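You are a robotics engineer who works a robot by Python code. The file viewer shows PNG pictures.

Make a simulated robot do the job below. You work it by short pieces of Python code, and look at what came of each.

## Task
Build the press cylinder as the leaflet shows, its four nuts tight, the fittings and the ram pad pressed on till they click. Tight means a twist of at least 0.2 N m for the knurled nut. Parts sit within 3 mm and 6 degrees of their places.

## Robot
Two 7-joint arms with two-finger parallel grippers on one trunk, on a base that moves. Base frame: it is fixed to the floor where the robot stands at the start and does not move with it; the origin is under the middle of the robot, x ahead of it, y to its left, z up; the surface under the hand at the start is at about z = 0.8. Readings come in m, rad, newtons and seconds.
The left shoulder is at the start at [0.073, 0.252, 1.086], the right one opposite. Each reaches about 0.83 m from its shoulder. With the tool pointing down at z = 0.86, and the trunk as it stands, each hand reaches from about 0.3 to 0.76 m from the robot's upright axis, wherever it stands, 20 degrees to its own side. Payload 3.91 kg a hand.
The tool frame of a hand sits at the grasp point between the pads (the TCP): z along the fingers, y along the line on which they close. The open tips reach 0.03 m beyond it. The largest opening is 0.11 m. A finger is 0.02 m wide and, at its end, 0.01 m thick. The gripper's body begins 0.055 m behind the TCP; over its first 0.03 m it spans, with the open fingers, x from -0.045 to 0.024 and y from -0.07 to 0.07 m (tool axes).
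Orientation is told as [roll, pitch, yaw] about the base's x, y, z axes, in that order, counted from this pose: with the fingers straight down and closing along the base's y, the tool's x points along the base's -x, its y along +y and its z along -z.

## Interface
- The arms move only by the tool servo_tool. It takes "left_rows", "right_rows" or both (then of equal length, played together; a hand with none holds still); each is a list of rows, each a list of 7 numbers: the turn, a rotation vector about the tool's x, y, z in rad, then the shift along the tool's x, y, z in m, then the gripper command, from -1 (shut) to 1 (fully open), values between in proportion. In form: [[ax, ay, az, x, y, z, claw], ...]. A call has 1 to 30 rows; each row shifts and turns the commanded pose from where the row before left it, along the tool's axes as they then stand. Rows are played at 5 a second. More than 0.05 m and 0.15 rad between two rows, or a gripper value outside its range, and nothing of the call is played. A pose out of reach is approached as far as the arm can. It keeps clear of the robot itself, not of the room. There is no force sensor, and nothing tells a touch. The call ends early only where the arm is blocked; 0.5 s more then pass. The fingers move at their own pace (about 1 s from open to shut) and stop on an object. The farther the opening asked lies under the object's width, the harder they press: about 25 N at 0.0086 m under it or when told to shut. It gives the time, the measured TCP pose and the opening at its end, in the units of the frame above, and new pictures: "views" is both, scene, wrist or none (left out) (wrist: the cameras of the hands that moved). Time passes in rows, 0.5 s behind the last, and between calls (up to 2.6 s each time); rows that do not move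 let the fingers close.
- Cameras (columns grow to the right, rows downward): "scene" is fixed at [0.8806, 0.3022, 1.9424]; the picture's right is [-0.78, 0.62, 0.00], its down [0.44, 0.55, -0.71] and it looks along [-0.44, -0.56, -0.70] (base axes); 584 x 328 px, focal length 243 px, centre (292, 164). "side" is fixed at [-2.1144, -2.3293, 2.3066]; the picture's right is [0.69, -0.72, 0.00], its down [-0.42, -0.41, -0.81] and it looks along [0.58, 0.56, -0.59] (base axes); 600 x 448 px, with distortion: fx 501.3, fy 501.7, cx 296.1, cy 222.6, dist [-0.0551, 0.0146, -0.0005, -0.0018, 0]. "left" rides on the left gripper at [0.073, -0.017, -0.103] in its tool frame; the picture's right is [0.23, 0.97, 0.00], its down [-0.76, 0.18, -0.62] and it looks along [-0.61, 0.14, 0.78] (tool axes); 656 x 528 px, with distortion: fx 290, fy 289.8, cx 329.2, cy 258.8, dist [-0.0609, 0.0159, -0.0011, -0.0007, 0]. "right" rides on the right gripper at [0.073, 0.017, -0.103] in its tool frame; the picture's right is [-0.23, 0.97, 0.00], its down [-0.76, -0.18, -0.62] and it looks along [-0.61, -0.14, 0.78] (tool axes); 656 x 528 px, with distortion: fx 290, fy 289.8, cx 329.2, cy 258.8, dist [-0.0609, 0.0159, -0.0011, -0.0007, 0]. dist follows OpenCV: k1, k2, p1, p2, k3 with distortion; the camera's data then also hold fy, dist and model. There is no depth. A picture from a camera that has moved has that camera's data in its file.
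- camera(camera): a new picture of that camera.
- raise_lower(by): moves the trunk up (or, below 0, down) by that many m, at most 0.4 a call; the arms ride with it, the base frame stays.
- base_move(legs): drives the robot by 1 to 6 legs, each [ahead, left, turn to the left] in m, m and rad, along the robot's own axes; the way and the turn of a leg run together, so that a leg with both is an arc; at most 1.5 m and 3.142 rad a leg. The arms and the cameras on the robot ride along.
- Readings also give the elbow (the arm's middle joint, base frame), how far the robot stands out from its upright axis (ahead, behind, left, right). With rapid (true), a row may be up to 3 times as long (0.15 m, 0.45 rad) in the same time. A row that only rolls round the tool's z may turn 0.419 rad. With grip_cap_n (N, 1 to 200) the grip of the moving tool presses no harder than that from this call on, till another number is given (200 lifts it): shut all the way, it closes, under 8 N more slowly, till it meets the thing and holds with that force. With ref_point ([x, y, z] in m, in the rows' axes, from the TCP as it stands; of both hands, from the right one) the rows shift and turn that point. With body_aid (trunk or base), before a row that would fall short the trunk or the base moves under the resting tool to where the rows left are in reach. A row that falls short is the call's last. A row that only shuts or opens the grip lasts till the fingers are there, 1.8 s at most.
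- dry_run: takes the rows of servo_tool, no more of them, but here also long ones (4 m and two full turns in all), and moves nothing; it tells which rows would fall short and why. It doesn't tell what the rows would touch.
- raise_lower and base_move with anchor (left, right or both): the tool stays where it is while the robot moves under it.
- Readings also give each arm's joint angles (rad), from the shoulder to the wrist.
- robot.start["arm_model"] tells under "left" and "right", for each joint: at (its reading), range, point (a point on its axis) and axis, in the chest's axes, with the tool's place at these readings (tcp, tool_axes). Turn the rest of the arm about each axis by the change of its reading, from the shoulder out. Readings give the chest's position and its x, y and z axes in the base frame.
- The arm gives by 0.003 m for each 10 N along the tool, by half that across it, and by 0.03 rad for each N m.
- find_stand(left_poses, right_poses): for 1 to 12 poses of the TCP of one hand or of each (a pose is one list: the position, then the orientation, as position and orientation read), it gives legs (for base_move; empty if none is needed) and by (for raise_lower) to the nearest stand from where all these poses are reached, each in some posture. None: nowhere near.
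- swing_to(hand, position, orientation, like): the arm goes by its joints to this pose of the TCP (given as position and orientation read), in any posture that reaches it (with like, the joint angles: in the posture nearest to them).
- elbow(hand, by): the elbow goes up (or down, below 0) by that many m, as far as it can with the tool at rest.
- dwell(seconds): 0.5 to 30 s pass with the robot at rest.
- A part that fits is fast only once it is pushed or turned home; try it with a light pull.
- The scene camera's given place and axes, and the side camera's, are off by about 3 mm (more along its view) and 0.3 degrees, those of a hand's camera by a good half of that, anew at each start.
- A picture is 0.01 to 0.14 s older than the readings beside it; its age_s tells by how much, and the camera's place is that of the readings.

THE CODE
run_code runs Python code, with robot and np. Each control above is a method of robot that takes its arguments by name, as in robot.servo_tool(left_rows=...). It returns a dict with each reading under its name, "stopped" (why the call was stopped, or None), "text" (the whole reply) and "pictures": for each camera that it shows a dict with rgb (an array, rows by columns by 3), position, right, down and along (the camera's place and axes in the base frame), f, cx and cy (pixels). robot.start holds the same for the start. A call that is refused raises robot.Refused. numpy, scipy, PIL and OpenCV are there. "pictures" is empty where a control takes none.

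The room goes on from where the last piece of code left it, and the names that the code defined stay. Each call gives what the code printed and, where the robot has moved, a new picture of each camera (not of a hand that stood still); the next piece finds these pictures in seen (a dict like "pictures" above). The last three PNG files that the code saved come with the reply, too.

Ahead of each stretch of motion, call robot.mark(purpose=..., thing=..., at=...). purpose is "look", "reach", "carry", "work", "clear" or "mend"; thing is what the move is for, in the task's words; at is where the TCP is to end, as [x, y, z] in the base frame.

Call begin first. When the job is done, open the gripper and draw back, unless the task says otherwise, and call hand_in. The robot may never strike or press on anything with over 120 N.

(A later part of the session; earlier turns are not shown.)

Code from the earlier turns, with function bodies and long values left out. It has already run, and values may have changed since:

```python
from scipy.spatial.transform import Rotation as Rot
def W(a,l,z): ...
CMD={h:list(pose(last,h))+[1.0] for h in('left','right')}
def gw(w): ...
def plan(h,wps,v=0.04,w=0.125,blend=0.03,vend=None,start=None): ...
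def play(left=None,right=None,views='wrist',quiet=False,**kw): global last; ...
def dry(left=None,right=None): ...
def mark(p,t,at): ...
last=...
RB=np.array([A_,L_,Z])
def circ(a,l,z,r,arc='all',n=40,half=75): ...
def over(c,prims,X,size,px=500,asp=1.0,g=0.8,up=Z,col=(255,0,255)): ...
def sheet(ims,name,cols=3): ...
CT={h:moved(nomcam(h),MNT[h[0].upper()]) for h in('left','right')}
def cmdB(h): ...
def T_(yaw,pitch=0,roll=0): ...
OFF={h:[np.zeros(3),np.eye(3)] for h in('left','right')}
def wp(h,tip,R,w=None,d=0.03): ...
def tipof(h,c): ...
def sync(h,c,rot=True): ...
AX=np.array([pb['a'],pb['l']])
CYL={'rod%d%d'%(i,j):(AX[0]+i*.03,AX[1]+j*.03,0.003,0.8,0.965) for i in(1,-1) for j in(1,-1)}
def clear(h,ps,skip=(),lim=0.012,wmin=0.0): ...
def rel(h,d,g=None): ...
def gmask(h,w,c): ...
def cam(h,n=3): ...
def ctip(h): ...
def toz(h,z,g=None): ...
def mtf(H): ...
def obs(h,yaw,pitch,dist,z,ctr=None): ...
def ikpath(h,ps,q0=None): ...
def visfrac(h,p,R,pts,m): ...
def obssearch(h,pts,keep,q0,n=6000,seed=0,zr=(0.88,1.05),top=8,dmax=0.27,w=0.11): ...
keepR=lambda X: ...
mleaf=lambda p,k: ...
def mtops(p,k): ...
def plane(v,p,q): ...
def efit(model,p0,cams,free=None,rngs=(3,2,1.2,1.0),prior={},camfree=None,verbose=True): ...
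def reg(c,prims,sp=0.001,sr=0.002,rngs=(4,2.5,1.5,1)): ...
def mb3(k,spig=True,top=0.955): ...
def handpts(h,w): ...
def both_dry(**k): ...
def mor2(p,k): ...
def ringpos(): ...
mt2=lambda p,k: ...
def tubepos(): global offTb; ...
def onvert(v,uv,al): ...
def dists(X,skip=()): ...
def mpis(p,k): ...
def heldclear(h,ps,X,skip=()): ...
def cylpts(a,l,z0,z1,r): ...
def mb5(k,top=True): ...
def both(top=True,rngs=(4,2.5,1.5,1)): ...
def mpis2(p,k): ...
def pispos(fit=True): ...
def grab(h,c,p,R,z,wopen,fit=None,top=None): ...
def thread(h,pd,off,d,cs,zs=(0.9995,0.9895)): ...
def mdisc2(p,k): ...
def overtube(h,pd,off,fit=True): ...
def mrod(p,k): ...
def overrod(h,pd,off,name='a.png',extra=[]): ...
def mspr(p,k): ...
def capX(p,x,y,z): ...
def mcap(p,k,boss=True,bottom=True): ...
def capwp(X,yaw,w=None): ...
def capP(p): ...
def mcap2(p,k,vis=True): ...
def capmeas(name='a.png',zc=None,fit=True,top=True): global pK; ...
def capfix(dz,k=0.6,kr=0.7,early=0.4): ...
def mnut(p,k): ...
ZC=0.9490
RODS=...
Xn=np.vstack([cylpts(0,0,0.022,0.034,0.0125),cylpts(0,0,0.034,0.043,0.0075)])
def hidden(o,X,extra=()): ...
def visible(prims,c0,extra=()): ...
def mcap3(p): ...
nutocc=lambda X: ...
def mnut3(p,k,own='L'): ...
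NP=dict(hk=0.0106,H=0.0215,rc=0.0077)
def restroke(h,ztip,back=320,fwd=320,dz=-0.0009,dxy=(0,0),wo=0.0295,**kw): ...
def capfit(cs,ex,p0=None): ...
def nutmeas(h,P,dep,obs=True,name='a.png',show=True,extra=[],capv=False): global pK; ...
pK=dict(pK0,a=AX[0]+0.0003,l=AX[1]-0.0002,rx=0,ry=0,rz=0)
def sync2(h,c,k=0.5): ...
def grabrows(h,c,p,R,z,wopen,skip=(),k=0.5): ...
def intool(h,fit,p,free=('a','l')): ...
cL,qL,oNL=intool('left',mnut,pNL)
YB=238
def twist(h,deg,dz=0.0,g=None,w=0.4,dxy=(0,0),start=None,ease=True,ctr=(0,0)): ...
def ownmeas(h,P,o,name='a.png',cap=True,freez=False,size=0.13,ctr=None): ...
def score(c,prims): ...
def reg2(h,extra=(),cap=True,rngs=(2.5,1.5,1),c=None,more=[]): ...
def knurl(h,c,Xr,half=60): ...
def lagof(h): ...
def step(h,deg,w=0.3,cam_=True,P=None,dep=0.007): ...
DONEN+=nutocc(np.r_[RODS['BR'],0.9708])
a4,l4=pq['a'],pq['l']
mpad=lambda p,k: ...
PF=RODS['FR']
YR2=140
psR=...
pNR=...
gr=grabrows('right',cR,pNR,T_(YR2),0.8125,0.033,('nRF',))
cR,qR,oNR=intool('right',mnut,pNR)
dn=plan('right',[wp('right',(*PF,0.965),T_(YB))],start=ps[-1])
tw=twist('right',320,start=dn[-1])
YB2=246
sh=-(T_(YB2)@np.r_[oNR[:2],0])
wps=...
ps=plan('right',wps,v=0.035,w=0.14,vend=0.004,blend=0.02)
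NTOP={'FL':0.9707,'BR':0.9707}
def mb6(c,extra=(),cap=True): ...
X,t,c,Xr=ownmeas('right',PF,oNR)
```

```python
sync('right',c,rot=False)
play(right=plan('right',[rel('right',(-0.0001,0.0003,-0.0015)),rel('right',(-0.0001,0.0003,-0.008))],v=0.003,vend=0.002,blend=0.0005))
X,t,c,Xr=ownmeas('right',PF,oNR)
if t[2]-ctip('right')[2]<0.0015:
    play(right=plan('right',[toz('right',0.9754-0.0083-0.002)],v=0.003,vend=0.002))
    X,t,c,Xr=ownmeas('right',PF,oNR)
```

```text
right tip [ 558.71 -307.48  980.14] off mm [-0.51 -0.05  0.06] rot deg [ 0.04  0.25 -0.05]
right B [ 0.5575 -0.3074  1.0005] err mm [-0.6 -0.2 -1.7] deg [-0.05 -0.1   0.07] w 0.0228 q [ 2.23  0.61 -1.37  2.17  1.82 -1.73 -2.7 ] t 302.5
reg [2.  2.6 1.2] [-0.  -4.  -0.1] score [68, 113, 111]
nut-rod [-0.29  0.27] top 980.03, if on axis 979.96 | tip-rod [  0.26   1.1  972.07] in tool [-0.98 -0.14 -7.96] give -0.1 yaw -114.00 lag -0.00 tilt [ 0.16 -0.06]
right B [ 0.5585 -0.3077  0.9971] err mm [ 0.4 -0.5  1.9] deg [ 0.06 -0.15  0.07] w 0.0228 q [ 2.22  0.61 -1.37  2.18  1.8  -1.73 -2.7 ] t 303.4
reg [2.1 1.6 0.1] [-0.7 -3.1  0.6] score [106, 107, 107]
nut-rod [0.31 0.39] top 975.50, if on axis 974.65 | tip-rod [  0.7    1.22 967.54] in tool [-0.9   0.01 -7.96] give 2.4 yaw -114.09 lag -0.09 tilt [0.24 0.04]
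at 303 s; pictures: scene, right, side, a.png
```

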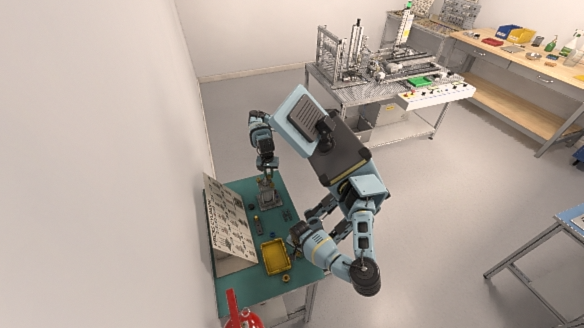

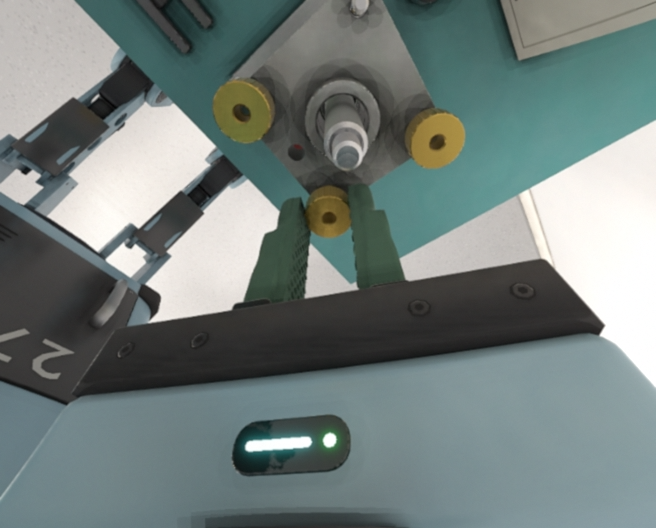

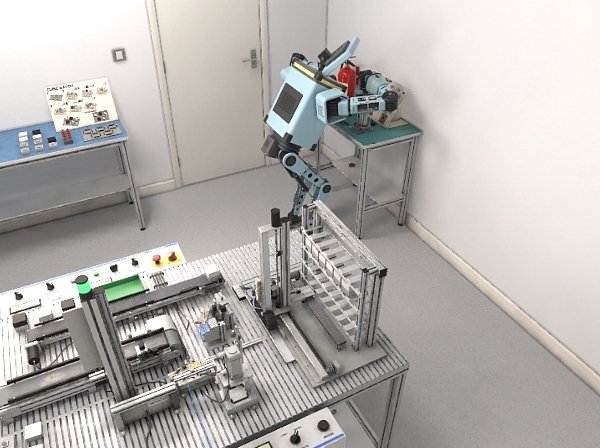

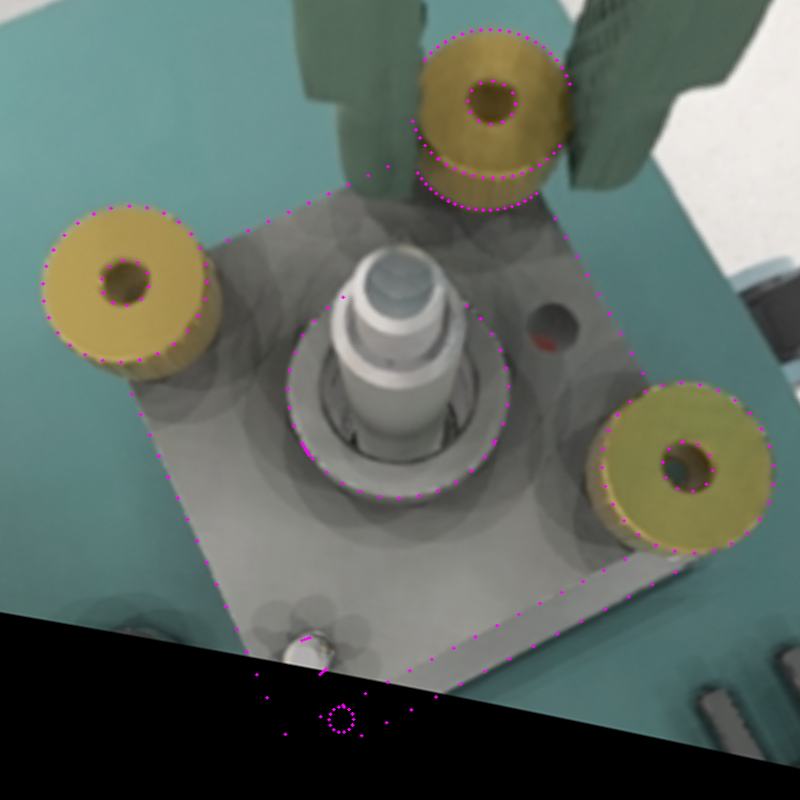

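```python
mark('work','knurled nut',W(*PF,0.964+0.03))
ps=twist('right',320,-0.0009,w=0.38,ctr=(-0.0009,0.0))
clear('right',ps,skip=('capIn','rod-1-1'),wmin=0.023)
play(right=ps)
X,t,c,Xr=ownmeas('right',PF,oNR,name=None)
for i in range(3):
    d=-(t[:2]-PF)*(0.7 if i==0 else 0.3)
    if t[2]<0.961 or np.hypot(*(t[:2]-PF))>0.002 or last['stopped']: print('halt');break
    restroke('right',0.9660,dxy=d)
    X,t,c,Xr=ownmeas('right',PF,np.array([0,0,-0.009]))
```

```text
near: {'fing-pisIn': 6.0, 'fing-bossIn': 3.6, 'fing-pisTop': 9.0}
right B [ 0.5582 -0.3076  0.9954] err mm [ 0.7 -0.4  1.1] deg [ 0.42 -0.24 -0.16] w 0.0228 q [ 2.71  0.58 -1.91  2.18  2.   -1.31  2.74] t 307.0
reg [2.2 1.7 1.4] [-0.9  1.7 -0.9] score [183, 183, 183]
nut-rod [-0.1   0.14] top 973.79, if on axis 973.54 | tip-rod [ -0.05   1.39 965.83] in tool [-1.16 -0.37 -7.96] give 1.6 yaw -74.13 lag -0.13 tilt [0.05 0.26]
regrip w 0.0233 q [ 2.21  0.61 -1.37  2.18  1.8  -1.73 -2.71] err [-0.3 -0.5 -2.6] [-0.  -1.3 -1.8]
right B [ 0.5583 -0.3091  0.9937] err mm [ 0.8 -0.9 -1.5] deg [ 0.3  -0.21 -0.11] w 0.0233 q [ 2.7   0.59 -1.9   2.19  1.99 -1.31  2.75] t 314.8
reg [ 1.5  2.7 -0.2] [-0.4  2.8 -0.2] score [181, 181, 181]
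nut-rod [-0.16  0.06] top 972.61, if on axis 972.50 | tip-rod [  0.24   0.36 963.61] in tool [-0.16 -0.44 -9.  ] give -1.5 yaw -74.31 lag -0.31 tilt [0.12 0.13]
regrip w 0.0232 q [ 2.21  0.61 -1.37  2.18  1.8  -1.73 -2.7 ] err [ 0.7 -1.9 -2.6] [-1.3 -0.3 -3.3]
right B [ 0.5581 -0.31    0.9926] err mm [ 0.7 -1.7 -2.6] deg [-0.02 -0.13 -0.22] w 0.0232 q [ 2.7   0.59 -1.9   2.19  1.99 -1.32  2.75] t 322.5
reg [1.9 3.1 0.6] [-1.3  2.5  1.5] score [174, 173, 174]
nut-rod [-0.18  0.31] top 972.33, if on axis 971.79 | tip-rod [  0.41  -0.38 963.33] in tool [ 0.82 -0.39 -9.  ] give -1.8 yaw -74.24 lag -0.24 tilt [-0.01 -0.02]
regrip w 0.0225 q [ 2.21  0.61 -1.36  2.19  1.79 -1.74 -2.7 ] err [ 0.4 -0.5 -2.9] [-0.9 -1.  -0.3]
right B [ 0.5583 -0.3104  0.9943] err mm [ 1.  -2.3 -0.9] deg [ 0.04 -0.35 -0.05] w 0.0225 q [ 2.7   0.59 -1.9   2.19  1.99 -1.32  2.75] t 330.4
reg [ 1.6  0.9 -0.2] [0.3 1.8 1.9] score [184, 184, 183]
nut-rod [-0.16  1.14] top 973.27, if on axis 971.27 | tip-rod [  0.54  -0.39 964.27] in tool [ 1.66 -0.23 -9.  ] give -0.8 yaw -74.21 lag -0.21 tilt [ 0.14 -0.  ]
at 330 s; pictures: scene, right, side, a.png
```

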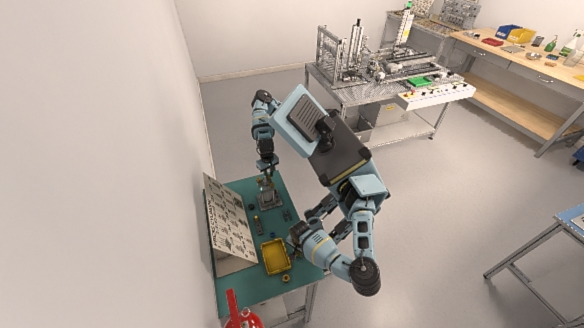

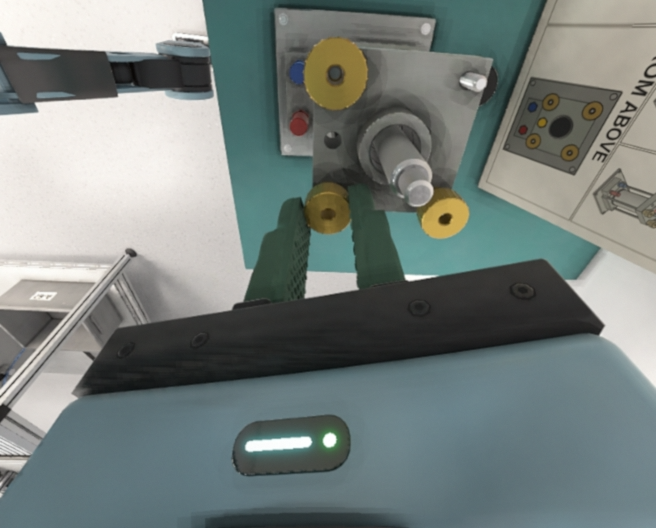

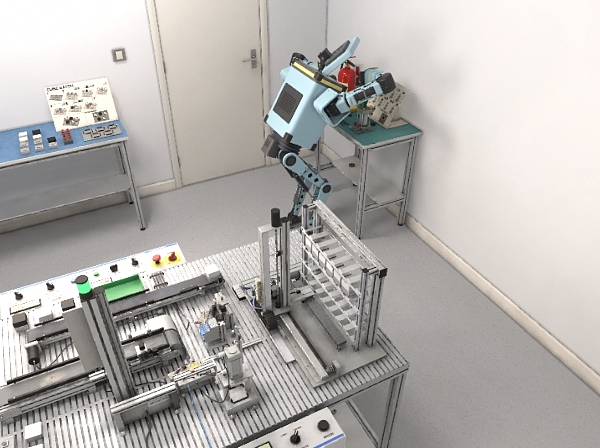

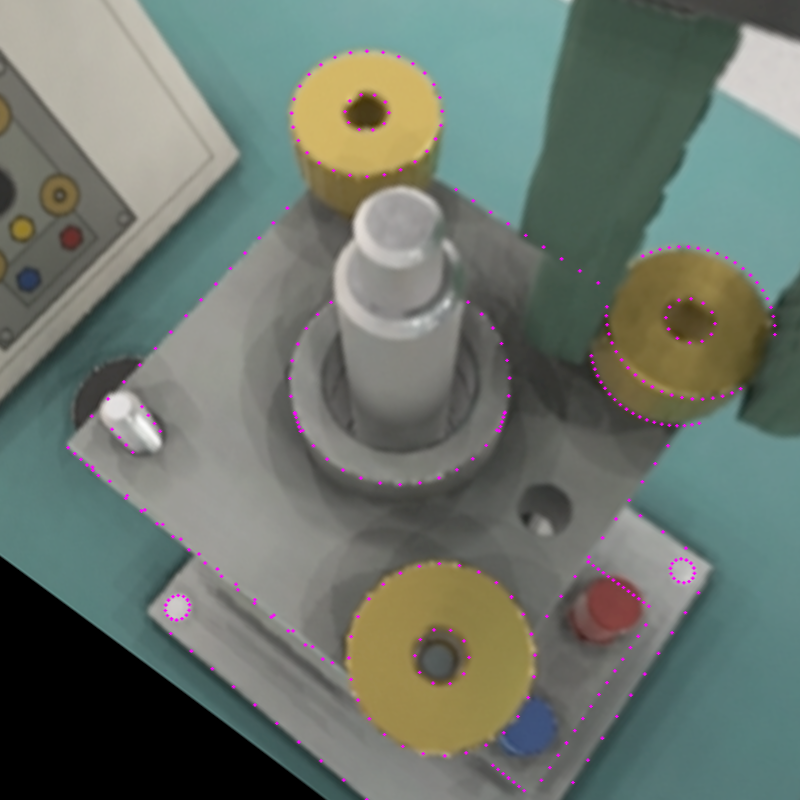

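```python
def tighten(h,deg,dz=-0.0003,w=0.3,start=None):
    p,R,g0=start or CMD[h];T=np.radians(deg);tail=np.array([0.14,0.07]) if T>0.5 else np.array([0.07]);n=int(np.ceil((T-tail.sum())/w));st=np.r_[np.full(n,(T-tail.sum())/n),tail]
    u=np.cumsum(st)/T
    return [[p+RB.T@np.array([0,0,dz*min(1,2*s)]),R@Rot.from_rotvec([0,0,T*s]).as_matrix(),g0] for s in u]
restroke('right',0.9658,back=230,fwd=0)
print('lag at grip %.2f'%lagof('right'))
play(right=tighten('right',230))
X,t,c,Xr=ownmeas('right',PF,np.array([0,0,-0.0075]))
```

```text
regrip w 0.0229 q [ 2.33  0.63 -1.49  2.18  1.84 -1.63 -1.16] err [-0.3 -0.8 -0.6] [ 1.4  0.1 -1.9]
lag at grip 0.22
right B [ 0.5582 -0.3087  0.9922] err mm [ 0.9 -0.5 -3.4] deg [ 0.1  -0.33  0.53] w 0.0226 q [ 2.7   0.59 -1.89  2.19  1.99 -1.32  2.74] t 337.5
reg [ 0.9  2.2 -0.4] [-0.5  1.9 -0.3] score [176, 176, 176]
nut-rod [-0.12  0.43] top 971.37, if on axis 970.61 | tip-rod [  0.28   0.2  963.87] in tool [ 0.32 -0.3  -7.5 ] give -1.6 yaw -73.80 lag 0.20 tilt [ 0.17 -0.06]
at 337 s; pictures: scene, side, a.png
```

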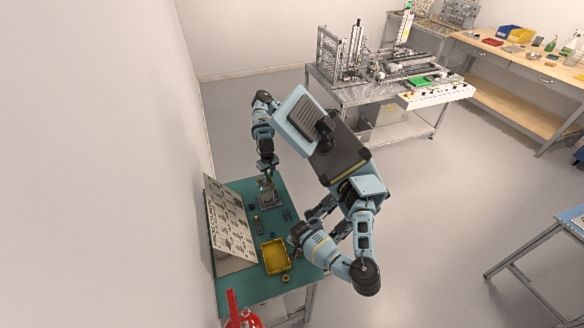

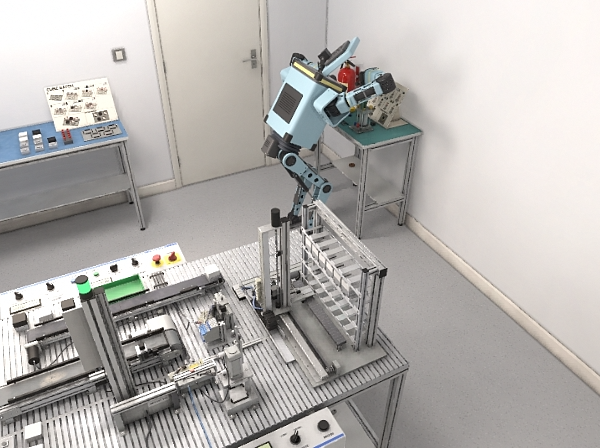

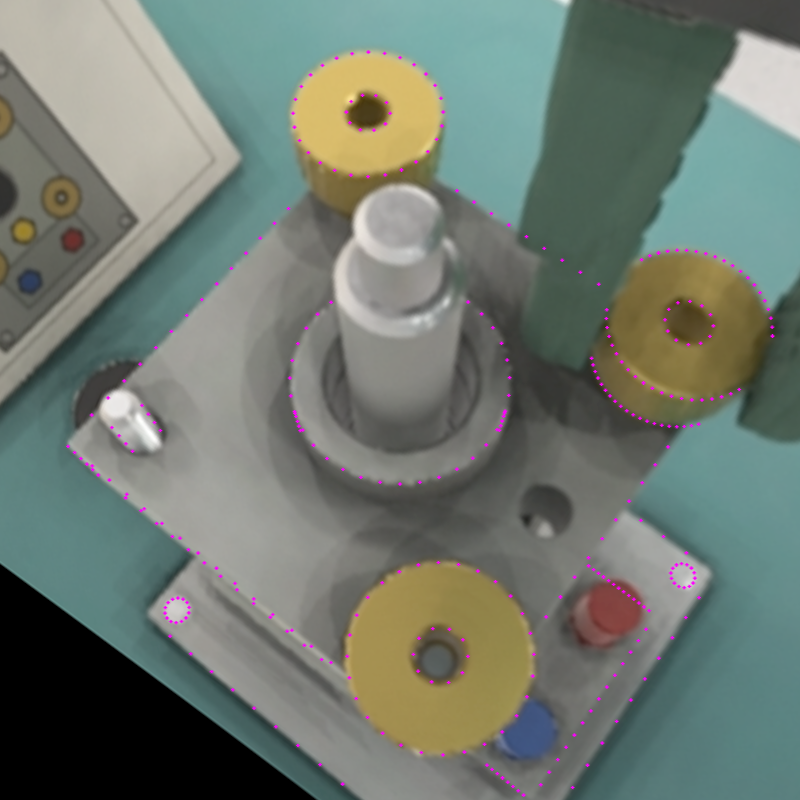

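```python
DONEN+=nutocc(np.r_[RODS['FR'],0.9707]);CYL['nFR']=(*RODS['FR'],0.0125,0.949,0.9715);NTOP['FR']=0.9707
PORT=np.array([AX[0]-0.029,AX[1],ZC])
pts=np.vstack([cylpts(AX[0],AX[1],0.95,1.035,0.02),cylpts(PORT[0],PORT[1],0.949,0.99,0.007),cylpts(AX[0],AX[1],0.93,0.95,0.05)])
m110=gmask('right',0.11,None);oR=[CMD['right'][0],CMD['right'][1],gw(0.030)]
upR=[oR]+plan('right',[rel('right',(0,0,0.022),gw(0.031))],v=0.02,vend=0.02,start=oR)
cands=[]
for yaw in(45,55,65):
  for pitch in(45,56):
    for d in(0.085,0.105):
      for z in(0.965,0.985):
        R=T_(yaw,pitch);u=np.array([-np.cos(np.radians(yaw)),-np.sin(np.radians(yaw))]);tip=np.r_[AX+[-0.015,0]+u*(d+0.015),z]
        p=tip-R[:,2]*0.03;cp=p+R@CT['right']['position'];vf=visfrac('right',p,R,pts,m110)
        ps=plan('right',[wp('right',(0.545,-0.345,0.995),T_(-30,10),0.05),wp('right',tip,R,0.11)],v=0.04,w=0.14,start=upR[-1])
        q,e=ikpath('right',upR+ps);hid=hidden(cp,np.array([PORT+[0.004*np.cos(t),0.004*np.sin(t),z_] for t in np.linspace(0,6.28,8) for z_ in(0.0005,0.006)]),DONEN).mean()
        print(yaw,pitch,d,z,'cam',np.round(cp,3),'vis %.2f hid %.2f'%(vf,hid),q,e)
```

```text
45 45 0.085 0.965 cam [ 0.388 -0.439  1.009] vis 0.71 hid 0.00 [ 1.24  0.61 -0.17  2.41  1.43 -1.91  0.34] 0.1173
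45 45 0.085 0.985 cam [ 0.388 -0.439  1.029] vis 0.86 hid 0.00 [ 1.37  0.65 -0.22  2.41  1.51 -1.91  0.44] 0.1124
45 45 0.105 0.965 cam [ 0.374 -0.453  1.009] vis 0.71 hid 0.00 [ 1.18  0.66 -0.06  2.41  1.52 -1.91  0.28] 0.1266
45 45 0.105 0.985 cam [ 0.374 -0.453  1.029] vis 0.86 hid 0.00 [ 1.32  0.7  -0.11  2.41  1.6  -1.91  0.39] 0.1215
45 56 0.085 0.965 cam [ 0.384 -0.443  0.981] vis 0.86 hid 0.00 [ 0.93  0.38  0.19  2.41  1.35 -1.91 -0.05] 0.1351
45 56 0.085 0.985 cam [ 0.384 -0.443  1.001] vis 1.00 hid 0.00 [ 1.07  0.47  0.13  2.41  1.43 -1.91  0.11] 0.1323
45 56 0.105 0.965 cam [ 0.37  -0.457  0.981] vis 0.88 hid 0.00 [ 0.86  0.42  0.32  2.41  1.46 -1.91 -0.1 ] 0.1424
45 56 0.105 0.985 cam [ 0.37  -0.457  1.001] vis 1.00 hid 0.00 [ 1.01  0.52  0.26  2.41  1.54 -1.91  0.06] 0.1393
55 45 0.085 0.965 cam [ 0.419 -0.468  1.009] vis 0.71 hid 0.06 [ 1.09  0.59 -0.    2.41  1.5  -1.91  0.09] 0.0876
55 45 0.085 0.985 cam [ 0.419 -0.468  1.029] vis 0.86 hid 0.06 [ 1.2   0.62 -0.04  2.41  1.57 -1.91  0.18] 0.0832
55 45 0.105 0.965 cam [ 0.408 -0.485  1.009] vis 0.71 hid 0.06 [ 1.03  0.63  0.1   2.41  1.58 -1.91  0.04] 0.0936
55 45 0.105 0.985 cam [ 0.408 -0.485  1.029] vis 0.86 hid 0.06 [ 1.14  0.68  0.07  2.41  1.65 -1.91  0.14] 0.0892
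55 56 0.085 0.965 cam [ 0.416 -0.473  0.981] vis 0.86 hid 0.00 [ 0.87  0.38  0.27  2.41  1.46 -1.91 -0.18] 0.1044
55 56 0.085 0.985 cam [ 0.416 -0.473  1.001] vis 1.00 hid 0.06 [ 0.98  0.44  0.24  2.41  1.52 -1.91 -0.07] 0.1009
55 56 0.105 0.965 cam [ 0.404 -0.489  0.981] vis 0.88 hid 0.00 [ 0.82  0.43  0.37  2.41  1.56 -1.91 -0.22] 0.1093
55 56 0.105 0.985 cam [ 0.404 -0.489  1.001] vis 1.00 hid 0.12 [ 0.92  0.49  0.34  2.41  1.62 -1.91 -0.1 ] 0.1059
65 45 0.085 0.965 cam [ 0.454 -0.492  1.009] vis 0.71 hid 0.50 [ 1.02  0.58  0.06  2.41  1.56 -1.91 -0.08] 0.0636
65 45 0.085 0.985 cam [ 0.454 -0.492  1.029] vis 0.86 hid 0.62 [ 1.11  0.61  0.04  2.41  1.62 -1.91  0.  ] 0.0597
65 45 0.105 0.965 cam [ 0.446 -0.51   1.009] vis 0.71 hid 0.38 [ 0.97  0.62  0.15  2.41  1.63 -1.91 -0.12] 0.0673
65 45 0.105 0.985 cam [ 0.446 -0.51   1.029] vis 0.86 hid 0.62 [ 1.06  0.65  0.13  2.41  1.69 -1.91 -0.04] 0.0633
65 56 0.085 0.965 cam [ 0.452 -0.497  0.981] vis 0.86 hid 0.25 [ 0.86  0.4   0.28  2.41  1.55 -1.91 -0.27] 0.0787
65 56 0.085 0.985 cam [ 0.452 -0.497  1.001] vis 1.00 hid 0.31 [ 0.94  0.44  0.26  2.41  1.6  -1.91 -0.18] 0.0756
65 56 0.105 0.965 cam [ 0.444 -0.515  0.981] vis 0.87 hid 0.38 [ 0.81  0.44  0.37  2.41  1.62 -1.91 -0.3 ] 0.0818
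65 56 0.105 0.985 cam [ 0.444 -0.515  1.001] vis 1.00 hid 0.44 [ 0.9   0.48  0.35  2.41  1.67 -1.91 -0.21] 0.0785
at 337 s; pictures: none, as the robot has not moved
```

```python
for yaw in(115,122,129):
  for pitch in(50,58):
    for d in(0.11,0.125):
      for z in(0.975,0.985):
        R=T_(yaw,pitch);u=np.array([-np.cos(np.radians(yaw)),-np.sin(np.radians(yaw))]);tip=np.r_[AX+[-0.015,0]+u*d,z]
        p=tip-R[:,2]*0.03;cp=p+R@CT['right']['position'];vf=visfrac('right',p,R,pts,m110)
        ps=plan('right',[wp('right',(0.575,-0.36,0.997),T_(10,5),0.05),wp('right',tip,R,0.11)],v=0.04,w=0.14,start=upR[-1])
        q,e=ikpath('right',upR+ps);hid=hidden(cp,np.array([PORT+[0.004*np.cos(t),0.004*np.sin(t),z_] for t in np.linspace(0,6.28,8) for z_ in(0.0005,0.006)]),DONEN).mean()
        print(yaw,pitch,d,z,'tip',np.round(tip,3),'cam',np.round(cp,3),'vis %.2f hid %.2f'%(vf,hid),q,e)
```

```text
115 50 0.11 0.975 tip [ 0.62  -0.377  0.975] cam [ 0.667 -0.518  1.006] vis 0.86 hid 0.25 [ 2.06  1.03 -1.43  1.78  2.4  -1.41 -1.29] 0.0003
115 50 0.11 0.985 tip [ 0.62  -0.377  0.985] cam [ 0.667 -0.518  1.016] vis 0.93 hid 0.38 [ 2.07  1.03 -1.42  1.78  2.41 -1.42 -1.28] 0.0003
115 50 0.125 0.975 tip [ 0.626 -0.391  0.975] cam [ 0.673 -0.532  1.006] vis 0.86 hid 0.25 [ 2.06  1.04 -1.44  1.74  2.41 -1.44 -1.33] 0.0003
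115 50 0.125 0.985 tip [ 0.626 -0.391  0.985] cam [ 0.673 -0.532  1.016] vis 0.93 hid 0.25 [ 2.07  1.04 -1.43  1.74  2.42 -1.46 -1.31] 0.0003
115 58 0.11 0.975 tip [ 0.62  -0.377  0.975] cam [ 0.668 -0.521  0.985] vis 0.93 hid 0.12 [ 1.99  1.04 -1.41  1.73  2.51 -1.4  -1.38] 0.0003
115 58 0.11 0.985 tip [ 0.62  -0.377  0.985] cam [ 0.668 -0.521  0.995] vis 1.00 hid 0.25 [ 2.    1.04 -1.4   1.73  2.52 -1.41 -1.36] 0.0003
115 58 0.125 0.975 tip [ 0.626 -0.391  0.975] cam [ 0.674 -0.535  0.985] vis 0.96 hid 0.12 [ 2.    1.05 -1.42  1.69  2.52 -1.44 -1.41] 0.0003
115 58 0.125 0.985 tip [ 0.626 -0.391  0.985] cam [ 0.674 -0.535  0.995] vis 1.00 hid 0.25 [ 2.01  1.04 -1.41  1.69  2.53 -1.45 -1.39] 0.0003
122 50 0.11 0.975 tip [ 0.631 -0.371  0.975] cam [ 0.695 -0.505  1.006] vis 0.86 hid 0.12 [ 2.04  0.93 -1.41  1.66  2.4  -1.52 -1.38] 0.0003
122 50 0.11 0.985 tip [ 0.631 -0.371  0.985] cam [ 0.695 -0.505  1.016] vis 0.93 hid 0.12 [ 2.05  0.92 -1.4   1.66  2.41 -1.54 -1.36] 0.0003
122 50 0.125 0.975 tip [ 0.639 -0.383  0.975] cam [ 0.703 -0.518  1.006] vis 0.86 hid 0.12 [ 2.05  0.93 -1.41  1.61  2.41 -1.56 -1.41] 0.0003
122 50 0.125 0.985 tip [ 0.639 -0.383  0.985] cam [ 0.703 -0.518  1.016] vis 0.93 hid 0.12 [ 2.06  0.93 -1.4   1.61  2.42 -1.57 -1.39] 0.0003
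122 58 0.11 0.975 tip [ 0.631 -0.371  0.975] cam [ 0.697 -0.508  0.985] vis 0.93 hid 0.00 [ 1.98  0.93 -1.39  1.61  2.5  -1.53 -1.44] 0.0003
122 58 0.11 0.985 tip [ 0.631 -0.371  0.985] cam [ 0.697 -0.508  0.995] vis 1.00 hid 0.12 [ 1.99  0.93 -1.38  1.61  2.51 -1.54 -1.43] 0.0003
122 58 0.125 0.975 tip [ 0.639 -0.383  0.975] cam [ 0.705 -0.52   0.985] vis 0.96 hid 0.00 [ 1.98  0.93 -1.39  1.56  2.51 -1.57 -1.47] 0.0003
122 58 0.125 0.985 tip [ 0.639 -0.383  0.985] cam [ 0.705 -0.52   0.995] vis 1.00 hid 0.06 [ 2.    0.93 -1.38  1.56  2.52 -1.58 -1.46] 0.0003
129 50 0.11 0.975 tip [ 0.642 -0.363  0.975] cam [ 0.722 -0.488  1.006] vis 0.86 hid 0.00 [ 2.03  0.82 -1.39  1.54  2.39 -1.64 -1.46] 0.0003
129 50 0.11 0.985 tip [ 0.642 -0.363  0.985] cam [ 0.722 -0.488  1.016] vis 0.93 hid 0.00 [ 2.05  0.82 -1.38  1.54  2.4  -1.65 -1.44] 0.0003
129 50 0.125 0.975 tip [ 0.652 -0.375  0.975] cam [ 0.732 -0.5    1.006] vis 0.86 hid 0.00 [ 2.04  0.82 -1.39  1.48  2.4  -1.67 -1.49] 0.0003
129 50 0.125 0.985 tip [ 0.652 -0.375  0.985] cam [ 0.732 -0.5    1.016] vis 0.93 hid 0.00 [ 2.05  0.82 -1.38  1.48  2.4  -1.69 -1.48] 0.0003
129 58 0.11 0.975 tip [ 0.642 -0.363  0.975] cam [ 0.724 -0.491  0.985] vis 0.93 hid 0.00 [ 1.97  0.82 -1.37  1.48  2.49 -1.66 -1.51] 0.0003
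129 58 0.11 0.985 tip [ 0.642 -0.363  0.985] cam [ 0.724 -0.491  0.995] vis 1.00 hid 0.00 [ 1.99  0.81 -1.36  1.48  2.5  -1.67 -1.49] 0.0003
129 58 0.125 0.975 tip [ 0.652 -0.375  0.975] cam [ 0.734 -0.502  0.985] vis 0.95 hid 0.00 [ 1.98  0.81 -1.37  1.42  2.49 -1.7  -1.54] 0.0003
129 58 0.125 0.985 tip [ 0.652 -0.375  0.985] cam [ 0.734 -0.502  0.995] vis 1.00 hid 0.00 [ 1.99  0.81 -1.36  1.42  2.5  -1.71 -1.52] 0.0003
at 337 s; pictures: none, as the robot has not moved
```

```python
tipRO3=np.array([0.639,-0.383,0.980]);RRO3=T_(122,58)
psR=plan('right',[wp('right',(0.560,-0.35,0.997),T_(-30,3),0.04),wp('right',(0.595,-0.385,0.995),T_(45,20),0.07),wp('right',tipRO3,RRO3,0.11)],v=0.04,w=0.145,start=upR[-1])
PL=RODS['BL'];OFF['left']=[np.array([0.0,-0.3,-0.7])*1e-3,np.eye(3)]
sh=-(T_(250)@np.r_[oNL[:2],0])
wps=[rel('left',(0,0,0.04)),wp('left',(0.56,-0.02,0.93),T_(225)),wp('left',(0.607,-0.19,0.995),T_(245)),wp('left',np.r_[PL,0.992]+sh,T_(250)),wp('left',np.r_[PL,0.9775]+sh,T_(250))]
psL=plan('left',wps,v=0.04,vend=0.004,blend=0.025)
Xn2=np.vstack([cylpts(0,0,0.018,0.029,0.0125),cylpts(0,0,0.029,0.040,0.0075)])
heldclear('left',psL,Xn2);clear('left',psL,wmin=0.024);clear('right',upR+psR,skip=('capIn','nFR','rod-1-1'),wmin=0.03)
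print(len(psR),len(psL),ikpath('left',psL),ikpath('right',upR+psR))
psL2=[list(CMD['left'])]*max(0,len(psR)-len(psL)+1)+psL;psR2=psR+[psR[-1]]*(len(psL2)-len(psR))
from scipy.spatial import cKDTree
def handX(h,q): 
    p=RB@q[0]-OFF[h][0];R=RB@q[1];return p+np.vstack(list(handpts(h,max(0.024,(q[2]+1)*0.055)).values()))[::3]@R.T
def handgap(L,R_):
    n=max(len(L),len(R_));L=L+[L[-1]]*(n-len(L));R_=R_+[R_[-1]]*(n-len(R_))
    d=[cKDTree(handX('left',a_)).query(handX('right',b_))[0].min() for a_,b_ in zip(L,R_)];print('hands apart min %.0f mm at row %d'%(1e3*min(d),int(np.argmin(d))));return min(d)
handgap(psL2,psR2)
rr=dry(left=[list(CMD['left'])]*len(upR)+psL2,right=upR+psR2)
dn=plan('left',[wp('left',(*PL,0.964),T_(250))],start=psL[-1]);tw=twist('left',320,start=dn[-1]);handgap(tw,[psR[-1]]);print(ikpath('left',psL+dn+tw))
```

```text
held near: {'rod11': 3.9}
near: {}
near: {'fing-pisIn': 5.4, 'fing-bossIn': 4.5, 'fing-pisTop': 8.2}
27 15 (array([ 2.55,  0.07, -1.75,  1.59, -1.13,  1.42,  2.68]), np.float64(0.0019)) (array([ 2.05,  0.93, -1.48,  1.56,  2.55, -1.55, -1.5 ]), np.float64(0.0003))
hands apart min 95 mm at row 27
dry 31 every row is in reach
hands apart min 83 mm at row 7
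(array([ 2.2 ,  0.07, -1.41,  1.61, -1.46,  1.74, -2.8 ]), np.float64(0.0019))
at 337 s; pictures: scene, side
```

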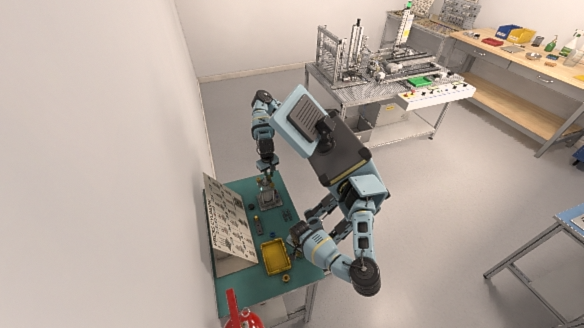

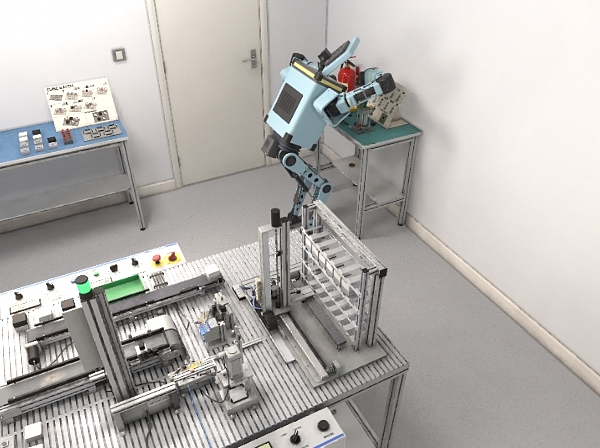

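```python
YBL=252;sh=-(T_(YBL)@np.r_[oNL[:2],0])
wps=[rel('left',(0,0,0.04)),wp('left',(0.56,-0.02,0.93),T_(225)),wp('left',(0.607,-0.19,0.995),T_(246)),wp('left',np.r_[PL,0.993]+sh,T_(YBL)),wp('left',np.r_[PL,0.9782]+sh,T_(YBL))]
psL=plan('left',wps,v=0.04,vend=0.004,blend=0.025)
mark('clear','knurled nut',W(*(tipRO3-RRO3[:,2]*0.03)))
k=len(psR)-len(psL)+1
play(right=upR+psR[:k],views='none',quiet=True)
mark('carry','knurled nut',W(*PL,0.9635+0.03))
play(left=psL,right=psR[k:])
def nut2(h,P,o,name='a.png'):
    K=h[0].upper();oh='right' if h=='left' else 'left';g=np.r_[P,ctip(h)[2]-o[2]];ex=nutocc(g)+DONEN
    cs={K:reg2(h,ex),oh[0].upper():reg2(oh,ex)}
    t,Rt=tipof(h,cs[K]);g=t+Rt@o;m=lambda p,k:mnut3(p,k,K)
    q,_=efit(m,dict(NP,a=g[0],l=g[1],z=g[2]),cs,free=['a','l','z'],rngs=(3,2,1.5,1),prior=dict(z=0.002),verbose=False)
    X=np.array([q[k] for k in 'alz']);yaw=np.degrees(np.arctan2(-Rt[1,0],-Rt[0,0]));Rc=cmdB(h)[1];yc=np.degrees(np.arctan2(-Rc[1,0],-Rc[0,0]))
    o2=Rt.T@(X-t)
    print('nut-rod',np.round((X[:2]-P)*1e3,2),'top %.2f'%(X[2]*1e3),'| tip-rod',np.round((t-np.r_[P,0])*1e3,2),'in tool',np.round(o2*1e3,2),'give %.1f'%((t[2]-ctip(h)[2])*1e3),'yaw %.2f lag %.2f'%(yaw,(yaw-yc+180)%360-180),'tilt',np.round(np.degrees(Rt[:2,2]),2))
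    if name: sheet([over(cs[k],m(q,k)+mb6(cs[k],ex),(AX[0],AX[1],0.962),0.13,800) for k in cs],name,2)
    return X,t,cs,o2
X,t,cs,oN=nut2('left',PL,oNL)
```

```text
left B [ 0.6175 -0.2507  1.0038] err mm [-0.  -1.6 -3.7] deg [-0.18 -0.    0.09] w 0.0231 q [ 2.51  0.07 -1.74  1.6  -1.16  1.44  2.73] t 344.5
right B [ 0.6528 -0.4034  0.9934] err mm [ 0.8  1.3 -2.6] deg [ 0.21  0.06 -0.14] w 0.1094 q [ 1.99  0.93 -1.4   1.55  2.52 -1.56 -1.48] t 344.5
reg [0.5 2.7 1.1] [ 0.   2.  -2.3] score [145, 145, 145]
reg [ 1.3  0.5 -0.9] [ 0.1 -0.1 -0.2] score [211, 211, 211]
nut-rod [-0.18 -0.36] top 987.31 | tip-rod [ -0.15  -1.16 974.76] in tool [  0.68  -0.27 -12.55] give -3.4 yaw -107.79 lag 0.21 tilt [-0.11 -0.31]
at 344 s; pictures: scene, right, left, side, a.png
```

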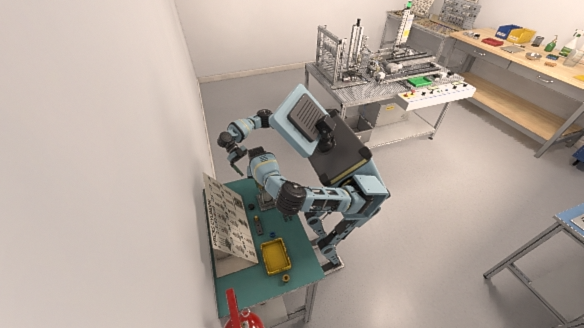

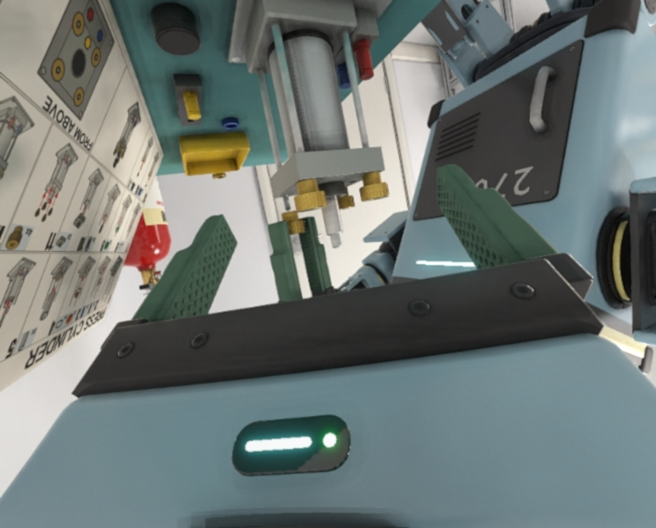

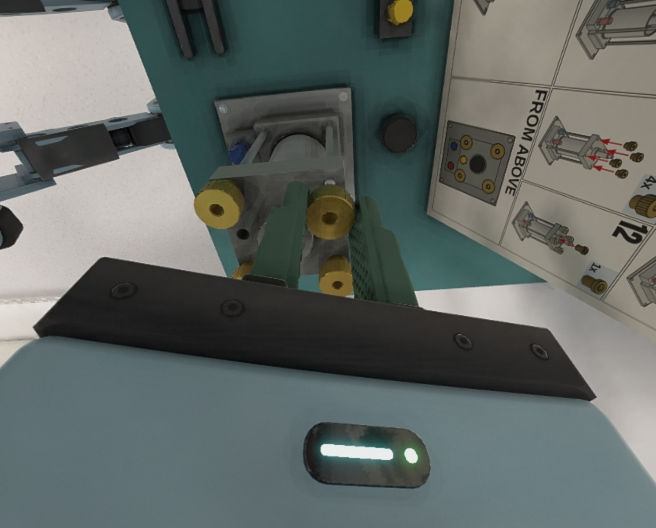

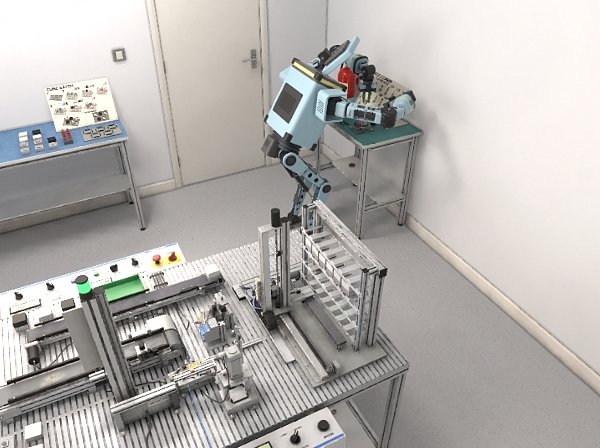

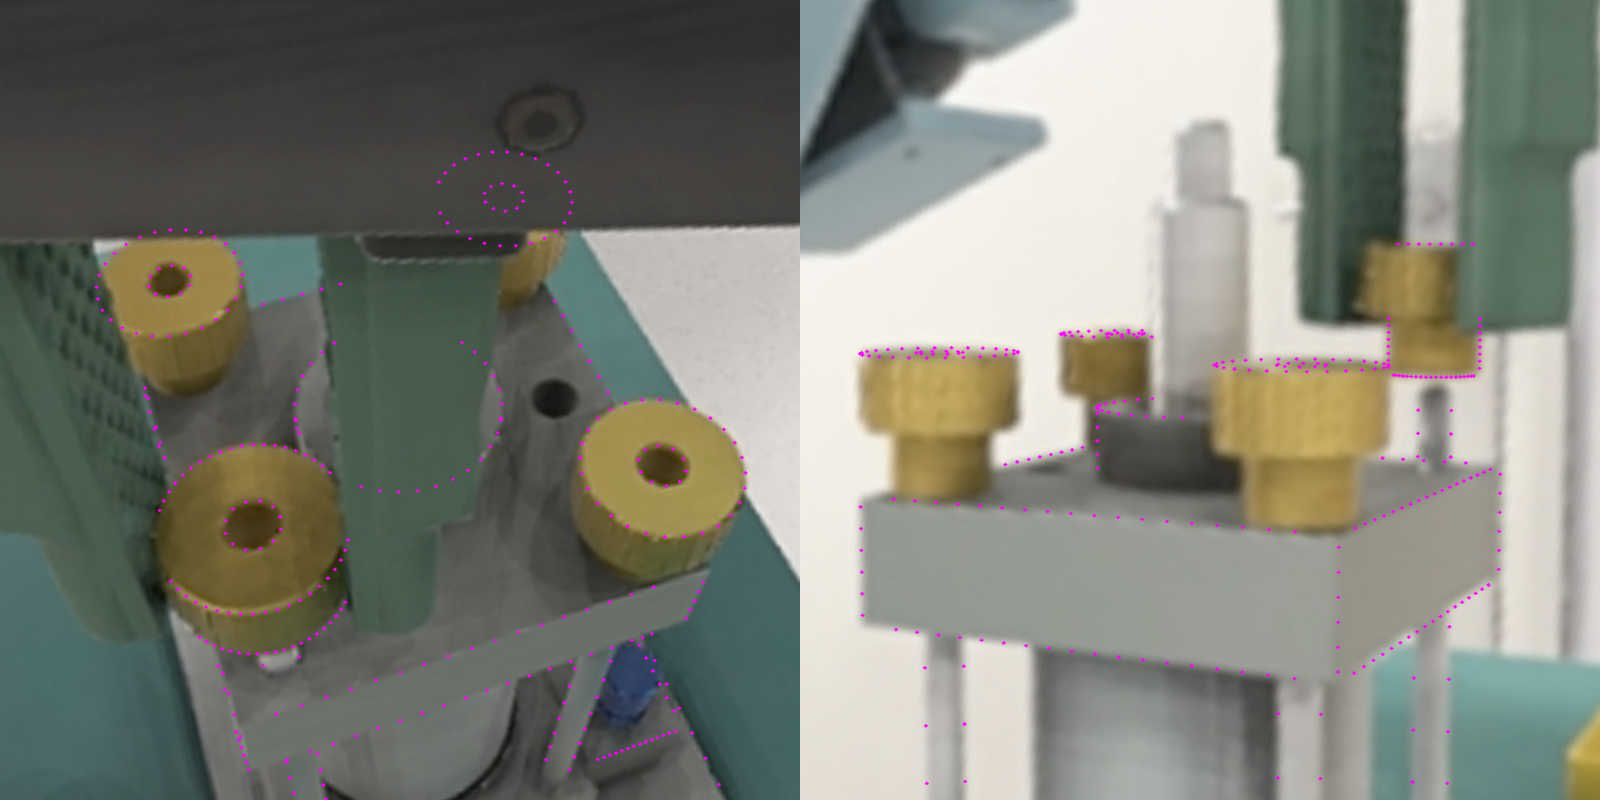

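```python
sync('left',cs['L'],rot=False)
play(left=plan('left',[rel('left',(0.0001,0.0001,-0.007))],v=0.003,vend=0.002))
X,t,cs,oN=nut2('left',PL,oN)
if X[2]<0.9835:
    play(left=plan('left',[rel('left',(0,0,0.9752-X[2]-0.0015))],v=0.003,vend=0.002))
    X,t,cs,oN=nut2('left',PL,oN)
```

```text
left tip [ 617.92 -248.65  974.76] off mm [-0.35 -0.49  2.74] rot deg [ 0.31 -0.11 -0.21]
left B [ 0.617  -0.2494  0.9977] err mm [-0.7 -0.4 -2.8] deg [-0.18 -0.    0.09] w 0.0231 q [ 2.51  0.07 -1.74  1.61 -1.17  1.42  2.74] t 345.5
reg [-0.   3.2  0.6] [-1.4  4.   0.2] score [145, 145, 145]
reg [ 1.3  0.6 -1. ] [ 0.4 -0.2  0.2] score [211, 210, 210]
nut-rod [-0.53  0.21] top 980.96 | tip-rod [ -0.51  -0.68 968.21] in tool [  0.78  -0.3  -12.76] give 0.4 yaw -107.74 lag 0.26 tilt [-0.13 -0.26]
left B [ 0.6166 -0.2503  0.991 ] err mm [-1.  -1.2 -2.2] deg [-0.09 -0.09  0.26] w 0.0227 q [ 2.5   0.07 -1.75  1.61 -1.18  1.42  2.74] t 346.5
reg [0.6 1.1 2.1] [ 0.5  1.3 -0.7] score [128, 128, 128]
reg [ 1.4  0.3 -0.9] [-0.8  0.9 -1.1] score [219, 218, 219]
nut-rod [-0.07  0.6 ] top 975.11 | tip-rod [ -0.13  -0.59 962.33] in tool [  1.12  -0.3  -12.78] give 1.8 yaw -107.74 lag 0.26 tilt [-0.05 -0.15]
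at 347 s; pictures: scene, left, side, a.png
```

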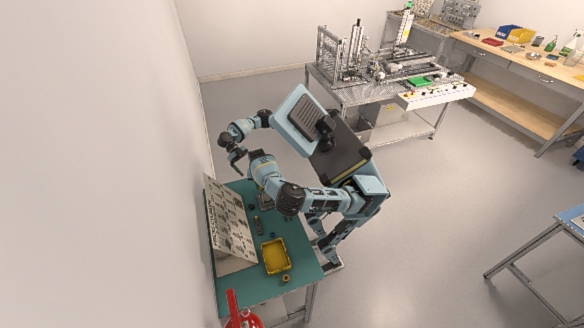

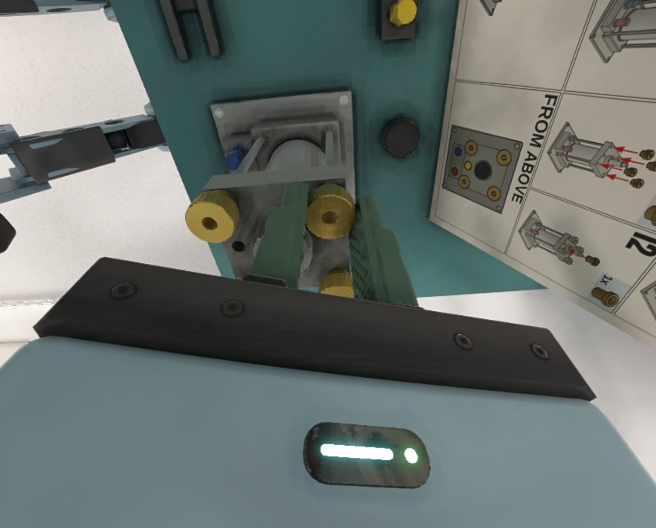

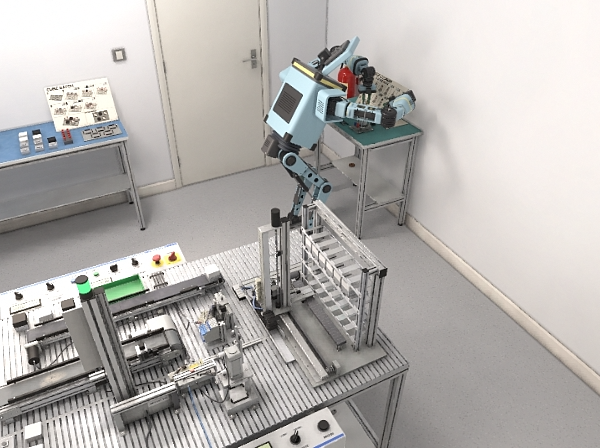

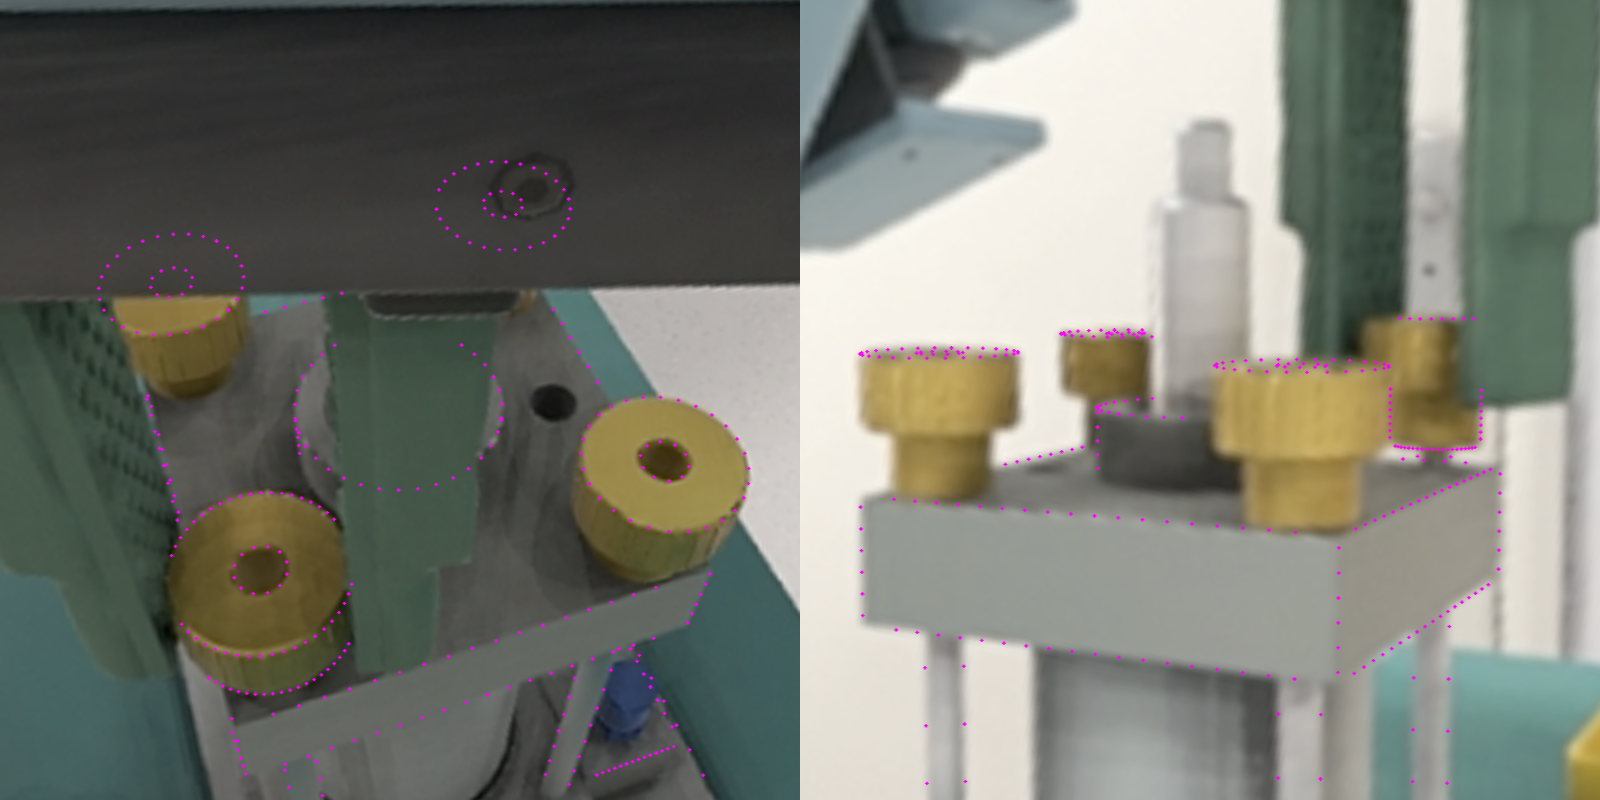

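```python
mark('work','knurled nut',W(*PL,0.963+0.03))
ps=twist('left',320,0.0,w=0.38,ctr=(0.0009,-0.0002));n=len(ps)
for i,q in enumerate(ps): q[0]=q[0]+np.array([0,0,0.0022*max(0,(i+1)/n-0.6)/0.4])
play(left=ps)
X,t,cs,oN=nut2('left',PL,oN,name=None)
for i in range(3):
    d=-(t[:2]-PL)*(0.7 if i==0 else 0.3)
    if t[2]<0.9608 or np.hypot(*(t[:2]-PL))>0.002 or last['stopped'] or X[2]>0.9749: print('halt');break
    restroke('left',0.9640-0.0003*i,dxy=d)
    X,t,cs,oN=nut2('left',PL,np.array([0,0,-0.009]))
```

```text
left B [ 0.619  -0.2483  0.9911] err mm [ 0.8  0.6 -4.3] deg [-0.17  0.12  0.08] w 0.0225 q [ 2.19  0.07 -1.4   1.61 -1.47  1.74 -2.77] t 350.1
reg [0.4 1.8 0.8] [-1.8  3.9  1.4] score [165, 165, 161]
reg [ 1.3  0.5 -0.9] [ 0.5 -0.5 -0.1] score [210, 210, 210]
nut-rod [0.06 0.54] top 974.63 | tip-rod [  0.12   0.42 961.78] in tool [  0.08  -0.11 -12.85] give -0.9 yaw -67.81 lag 0.19 tilt [-0.33 -0.37]
regrip w 0.0227 q [ 2.51  0.07 -1.75  1.6  -1.16  1.42  2.74] err [-1.2 -0.7 -2.8] [-0.9 -0.5 -2.5]
left B [ 0.6181 -0.2491  0.9927] err mm [-0.1  0.1 -3.1] deg [-0.41 -0.04  0.03] w 0.0227 q [ 2.19  0.07 -1.39  1.61 -1.48  1.74 -2.77] t 357.9
reg [-0.   1.8  0.6] [-2.6  2.9 -0.6] score [169, 167, 166]
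reg [ 1.3  0.3 -1.2] [ 0.1  1.6 -0.9] score [211, 211, 211]
nut-rod [0.02 0.62] top 973.72 | tip-rod [  0.41  -0.35 964.08] in tool [ 0.95 -0.06 -9.64] give 1.0 yaw -67.85 lag 0.15 tilt [-0.12 -0.62]
regrip w 0.0232 q [ 2.5   0.07 -1.74  1.61 -1.18  1.42  2.74] err [-0.  -0.7 -5.3] [ 0.2 -0.8 -5.3]
left B [ 0.6174 -0.2501  0.9903] err mm [-0.6 -1.1 -5.2] deg [-0.31 -0.    0.08] w 0.0232 q [ 2.18  0.07 -1.4   1.61 -1.49  1.74 -2.77] t 365.9
reg [-0.5  3.   0.4] [-3.6  4.1 -1.4] score [168, 164, 168]
reg [ 1.2  0.3 -1. ] [ 0.2  0.5 -0.9] score [211, 211, 211]
nut-rod [0.18 0.81] top 972.99 | tip-rod [  0.45   0.11 961.61] in tool [  0.66  -0.04 -11.39] give -1.2 yaw -67.94 lag 0.06 tilt [-0.05 -0.51]
regrip w 0.0229 q [ 2.48  0.07 -1.73  1.61 -1.19  1.44  2.75] err [ 0.2 -1.2 -4.8] [ 0.6 -0.3 -5.3]
left B [ 0.619  -0.2502  0.9889] err mm [ 1.1 -1.1 -6.3] deg [-0.22  0.1  -0.2 ] w 0.0225 q [ 2.18  0.07 -1.39  1.61 -1.48  1.75 -2.77] t 374.0
reg [0.4 2.5 0.7] [-2.3  4.7 -1.4] score [161, 161, 155]
reg [ 1.3  0.4 -0.8] [-0.8  1.1 -1. ] score [211, 211, 211]
nut-rod [0.32 0.91] top 972.07 | tip-rod [  0.74  -0.49 961.03] in tool [  1.4    0.05 -11.05] give -1.5 yaw -68.15 lag -0.15 tilt [-0.25 -0.45]
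at 374 s; pictures: scene, left, side, a.png
```

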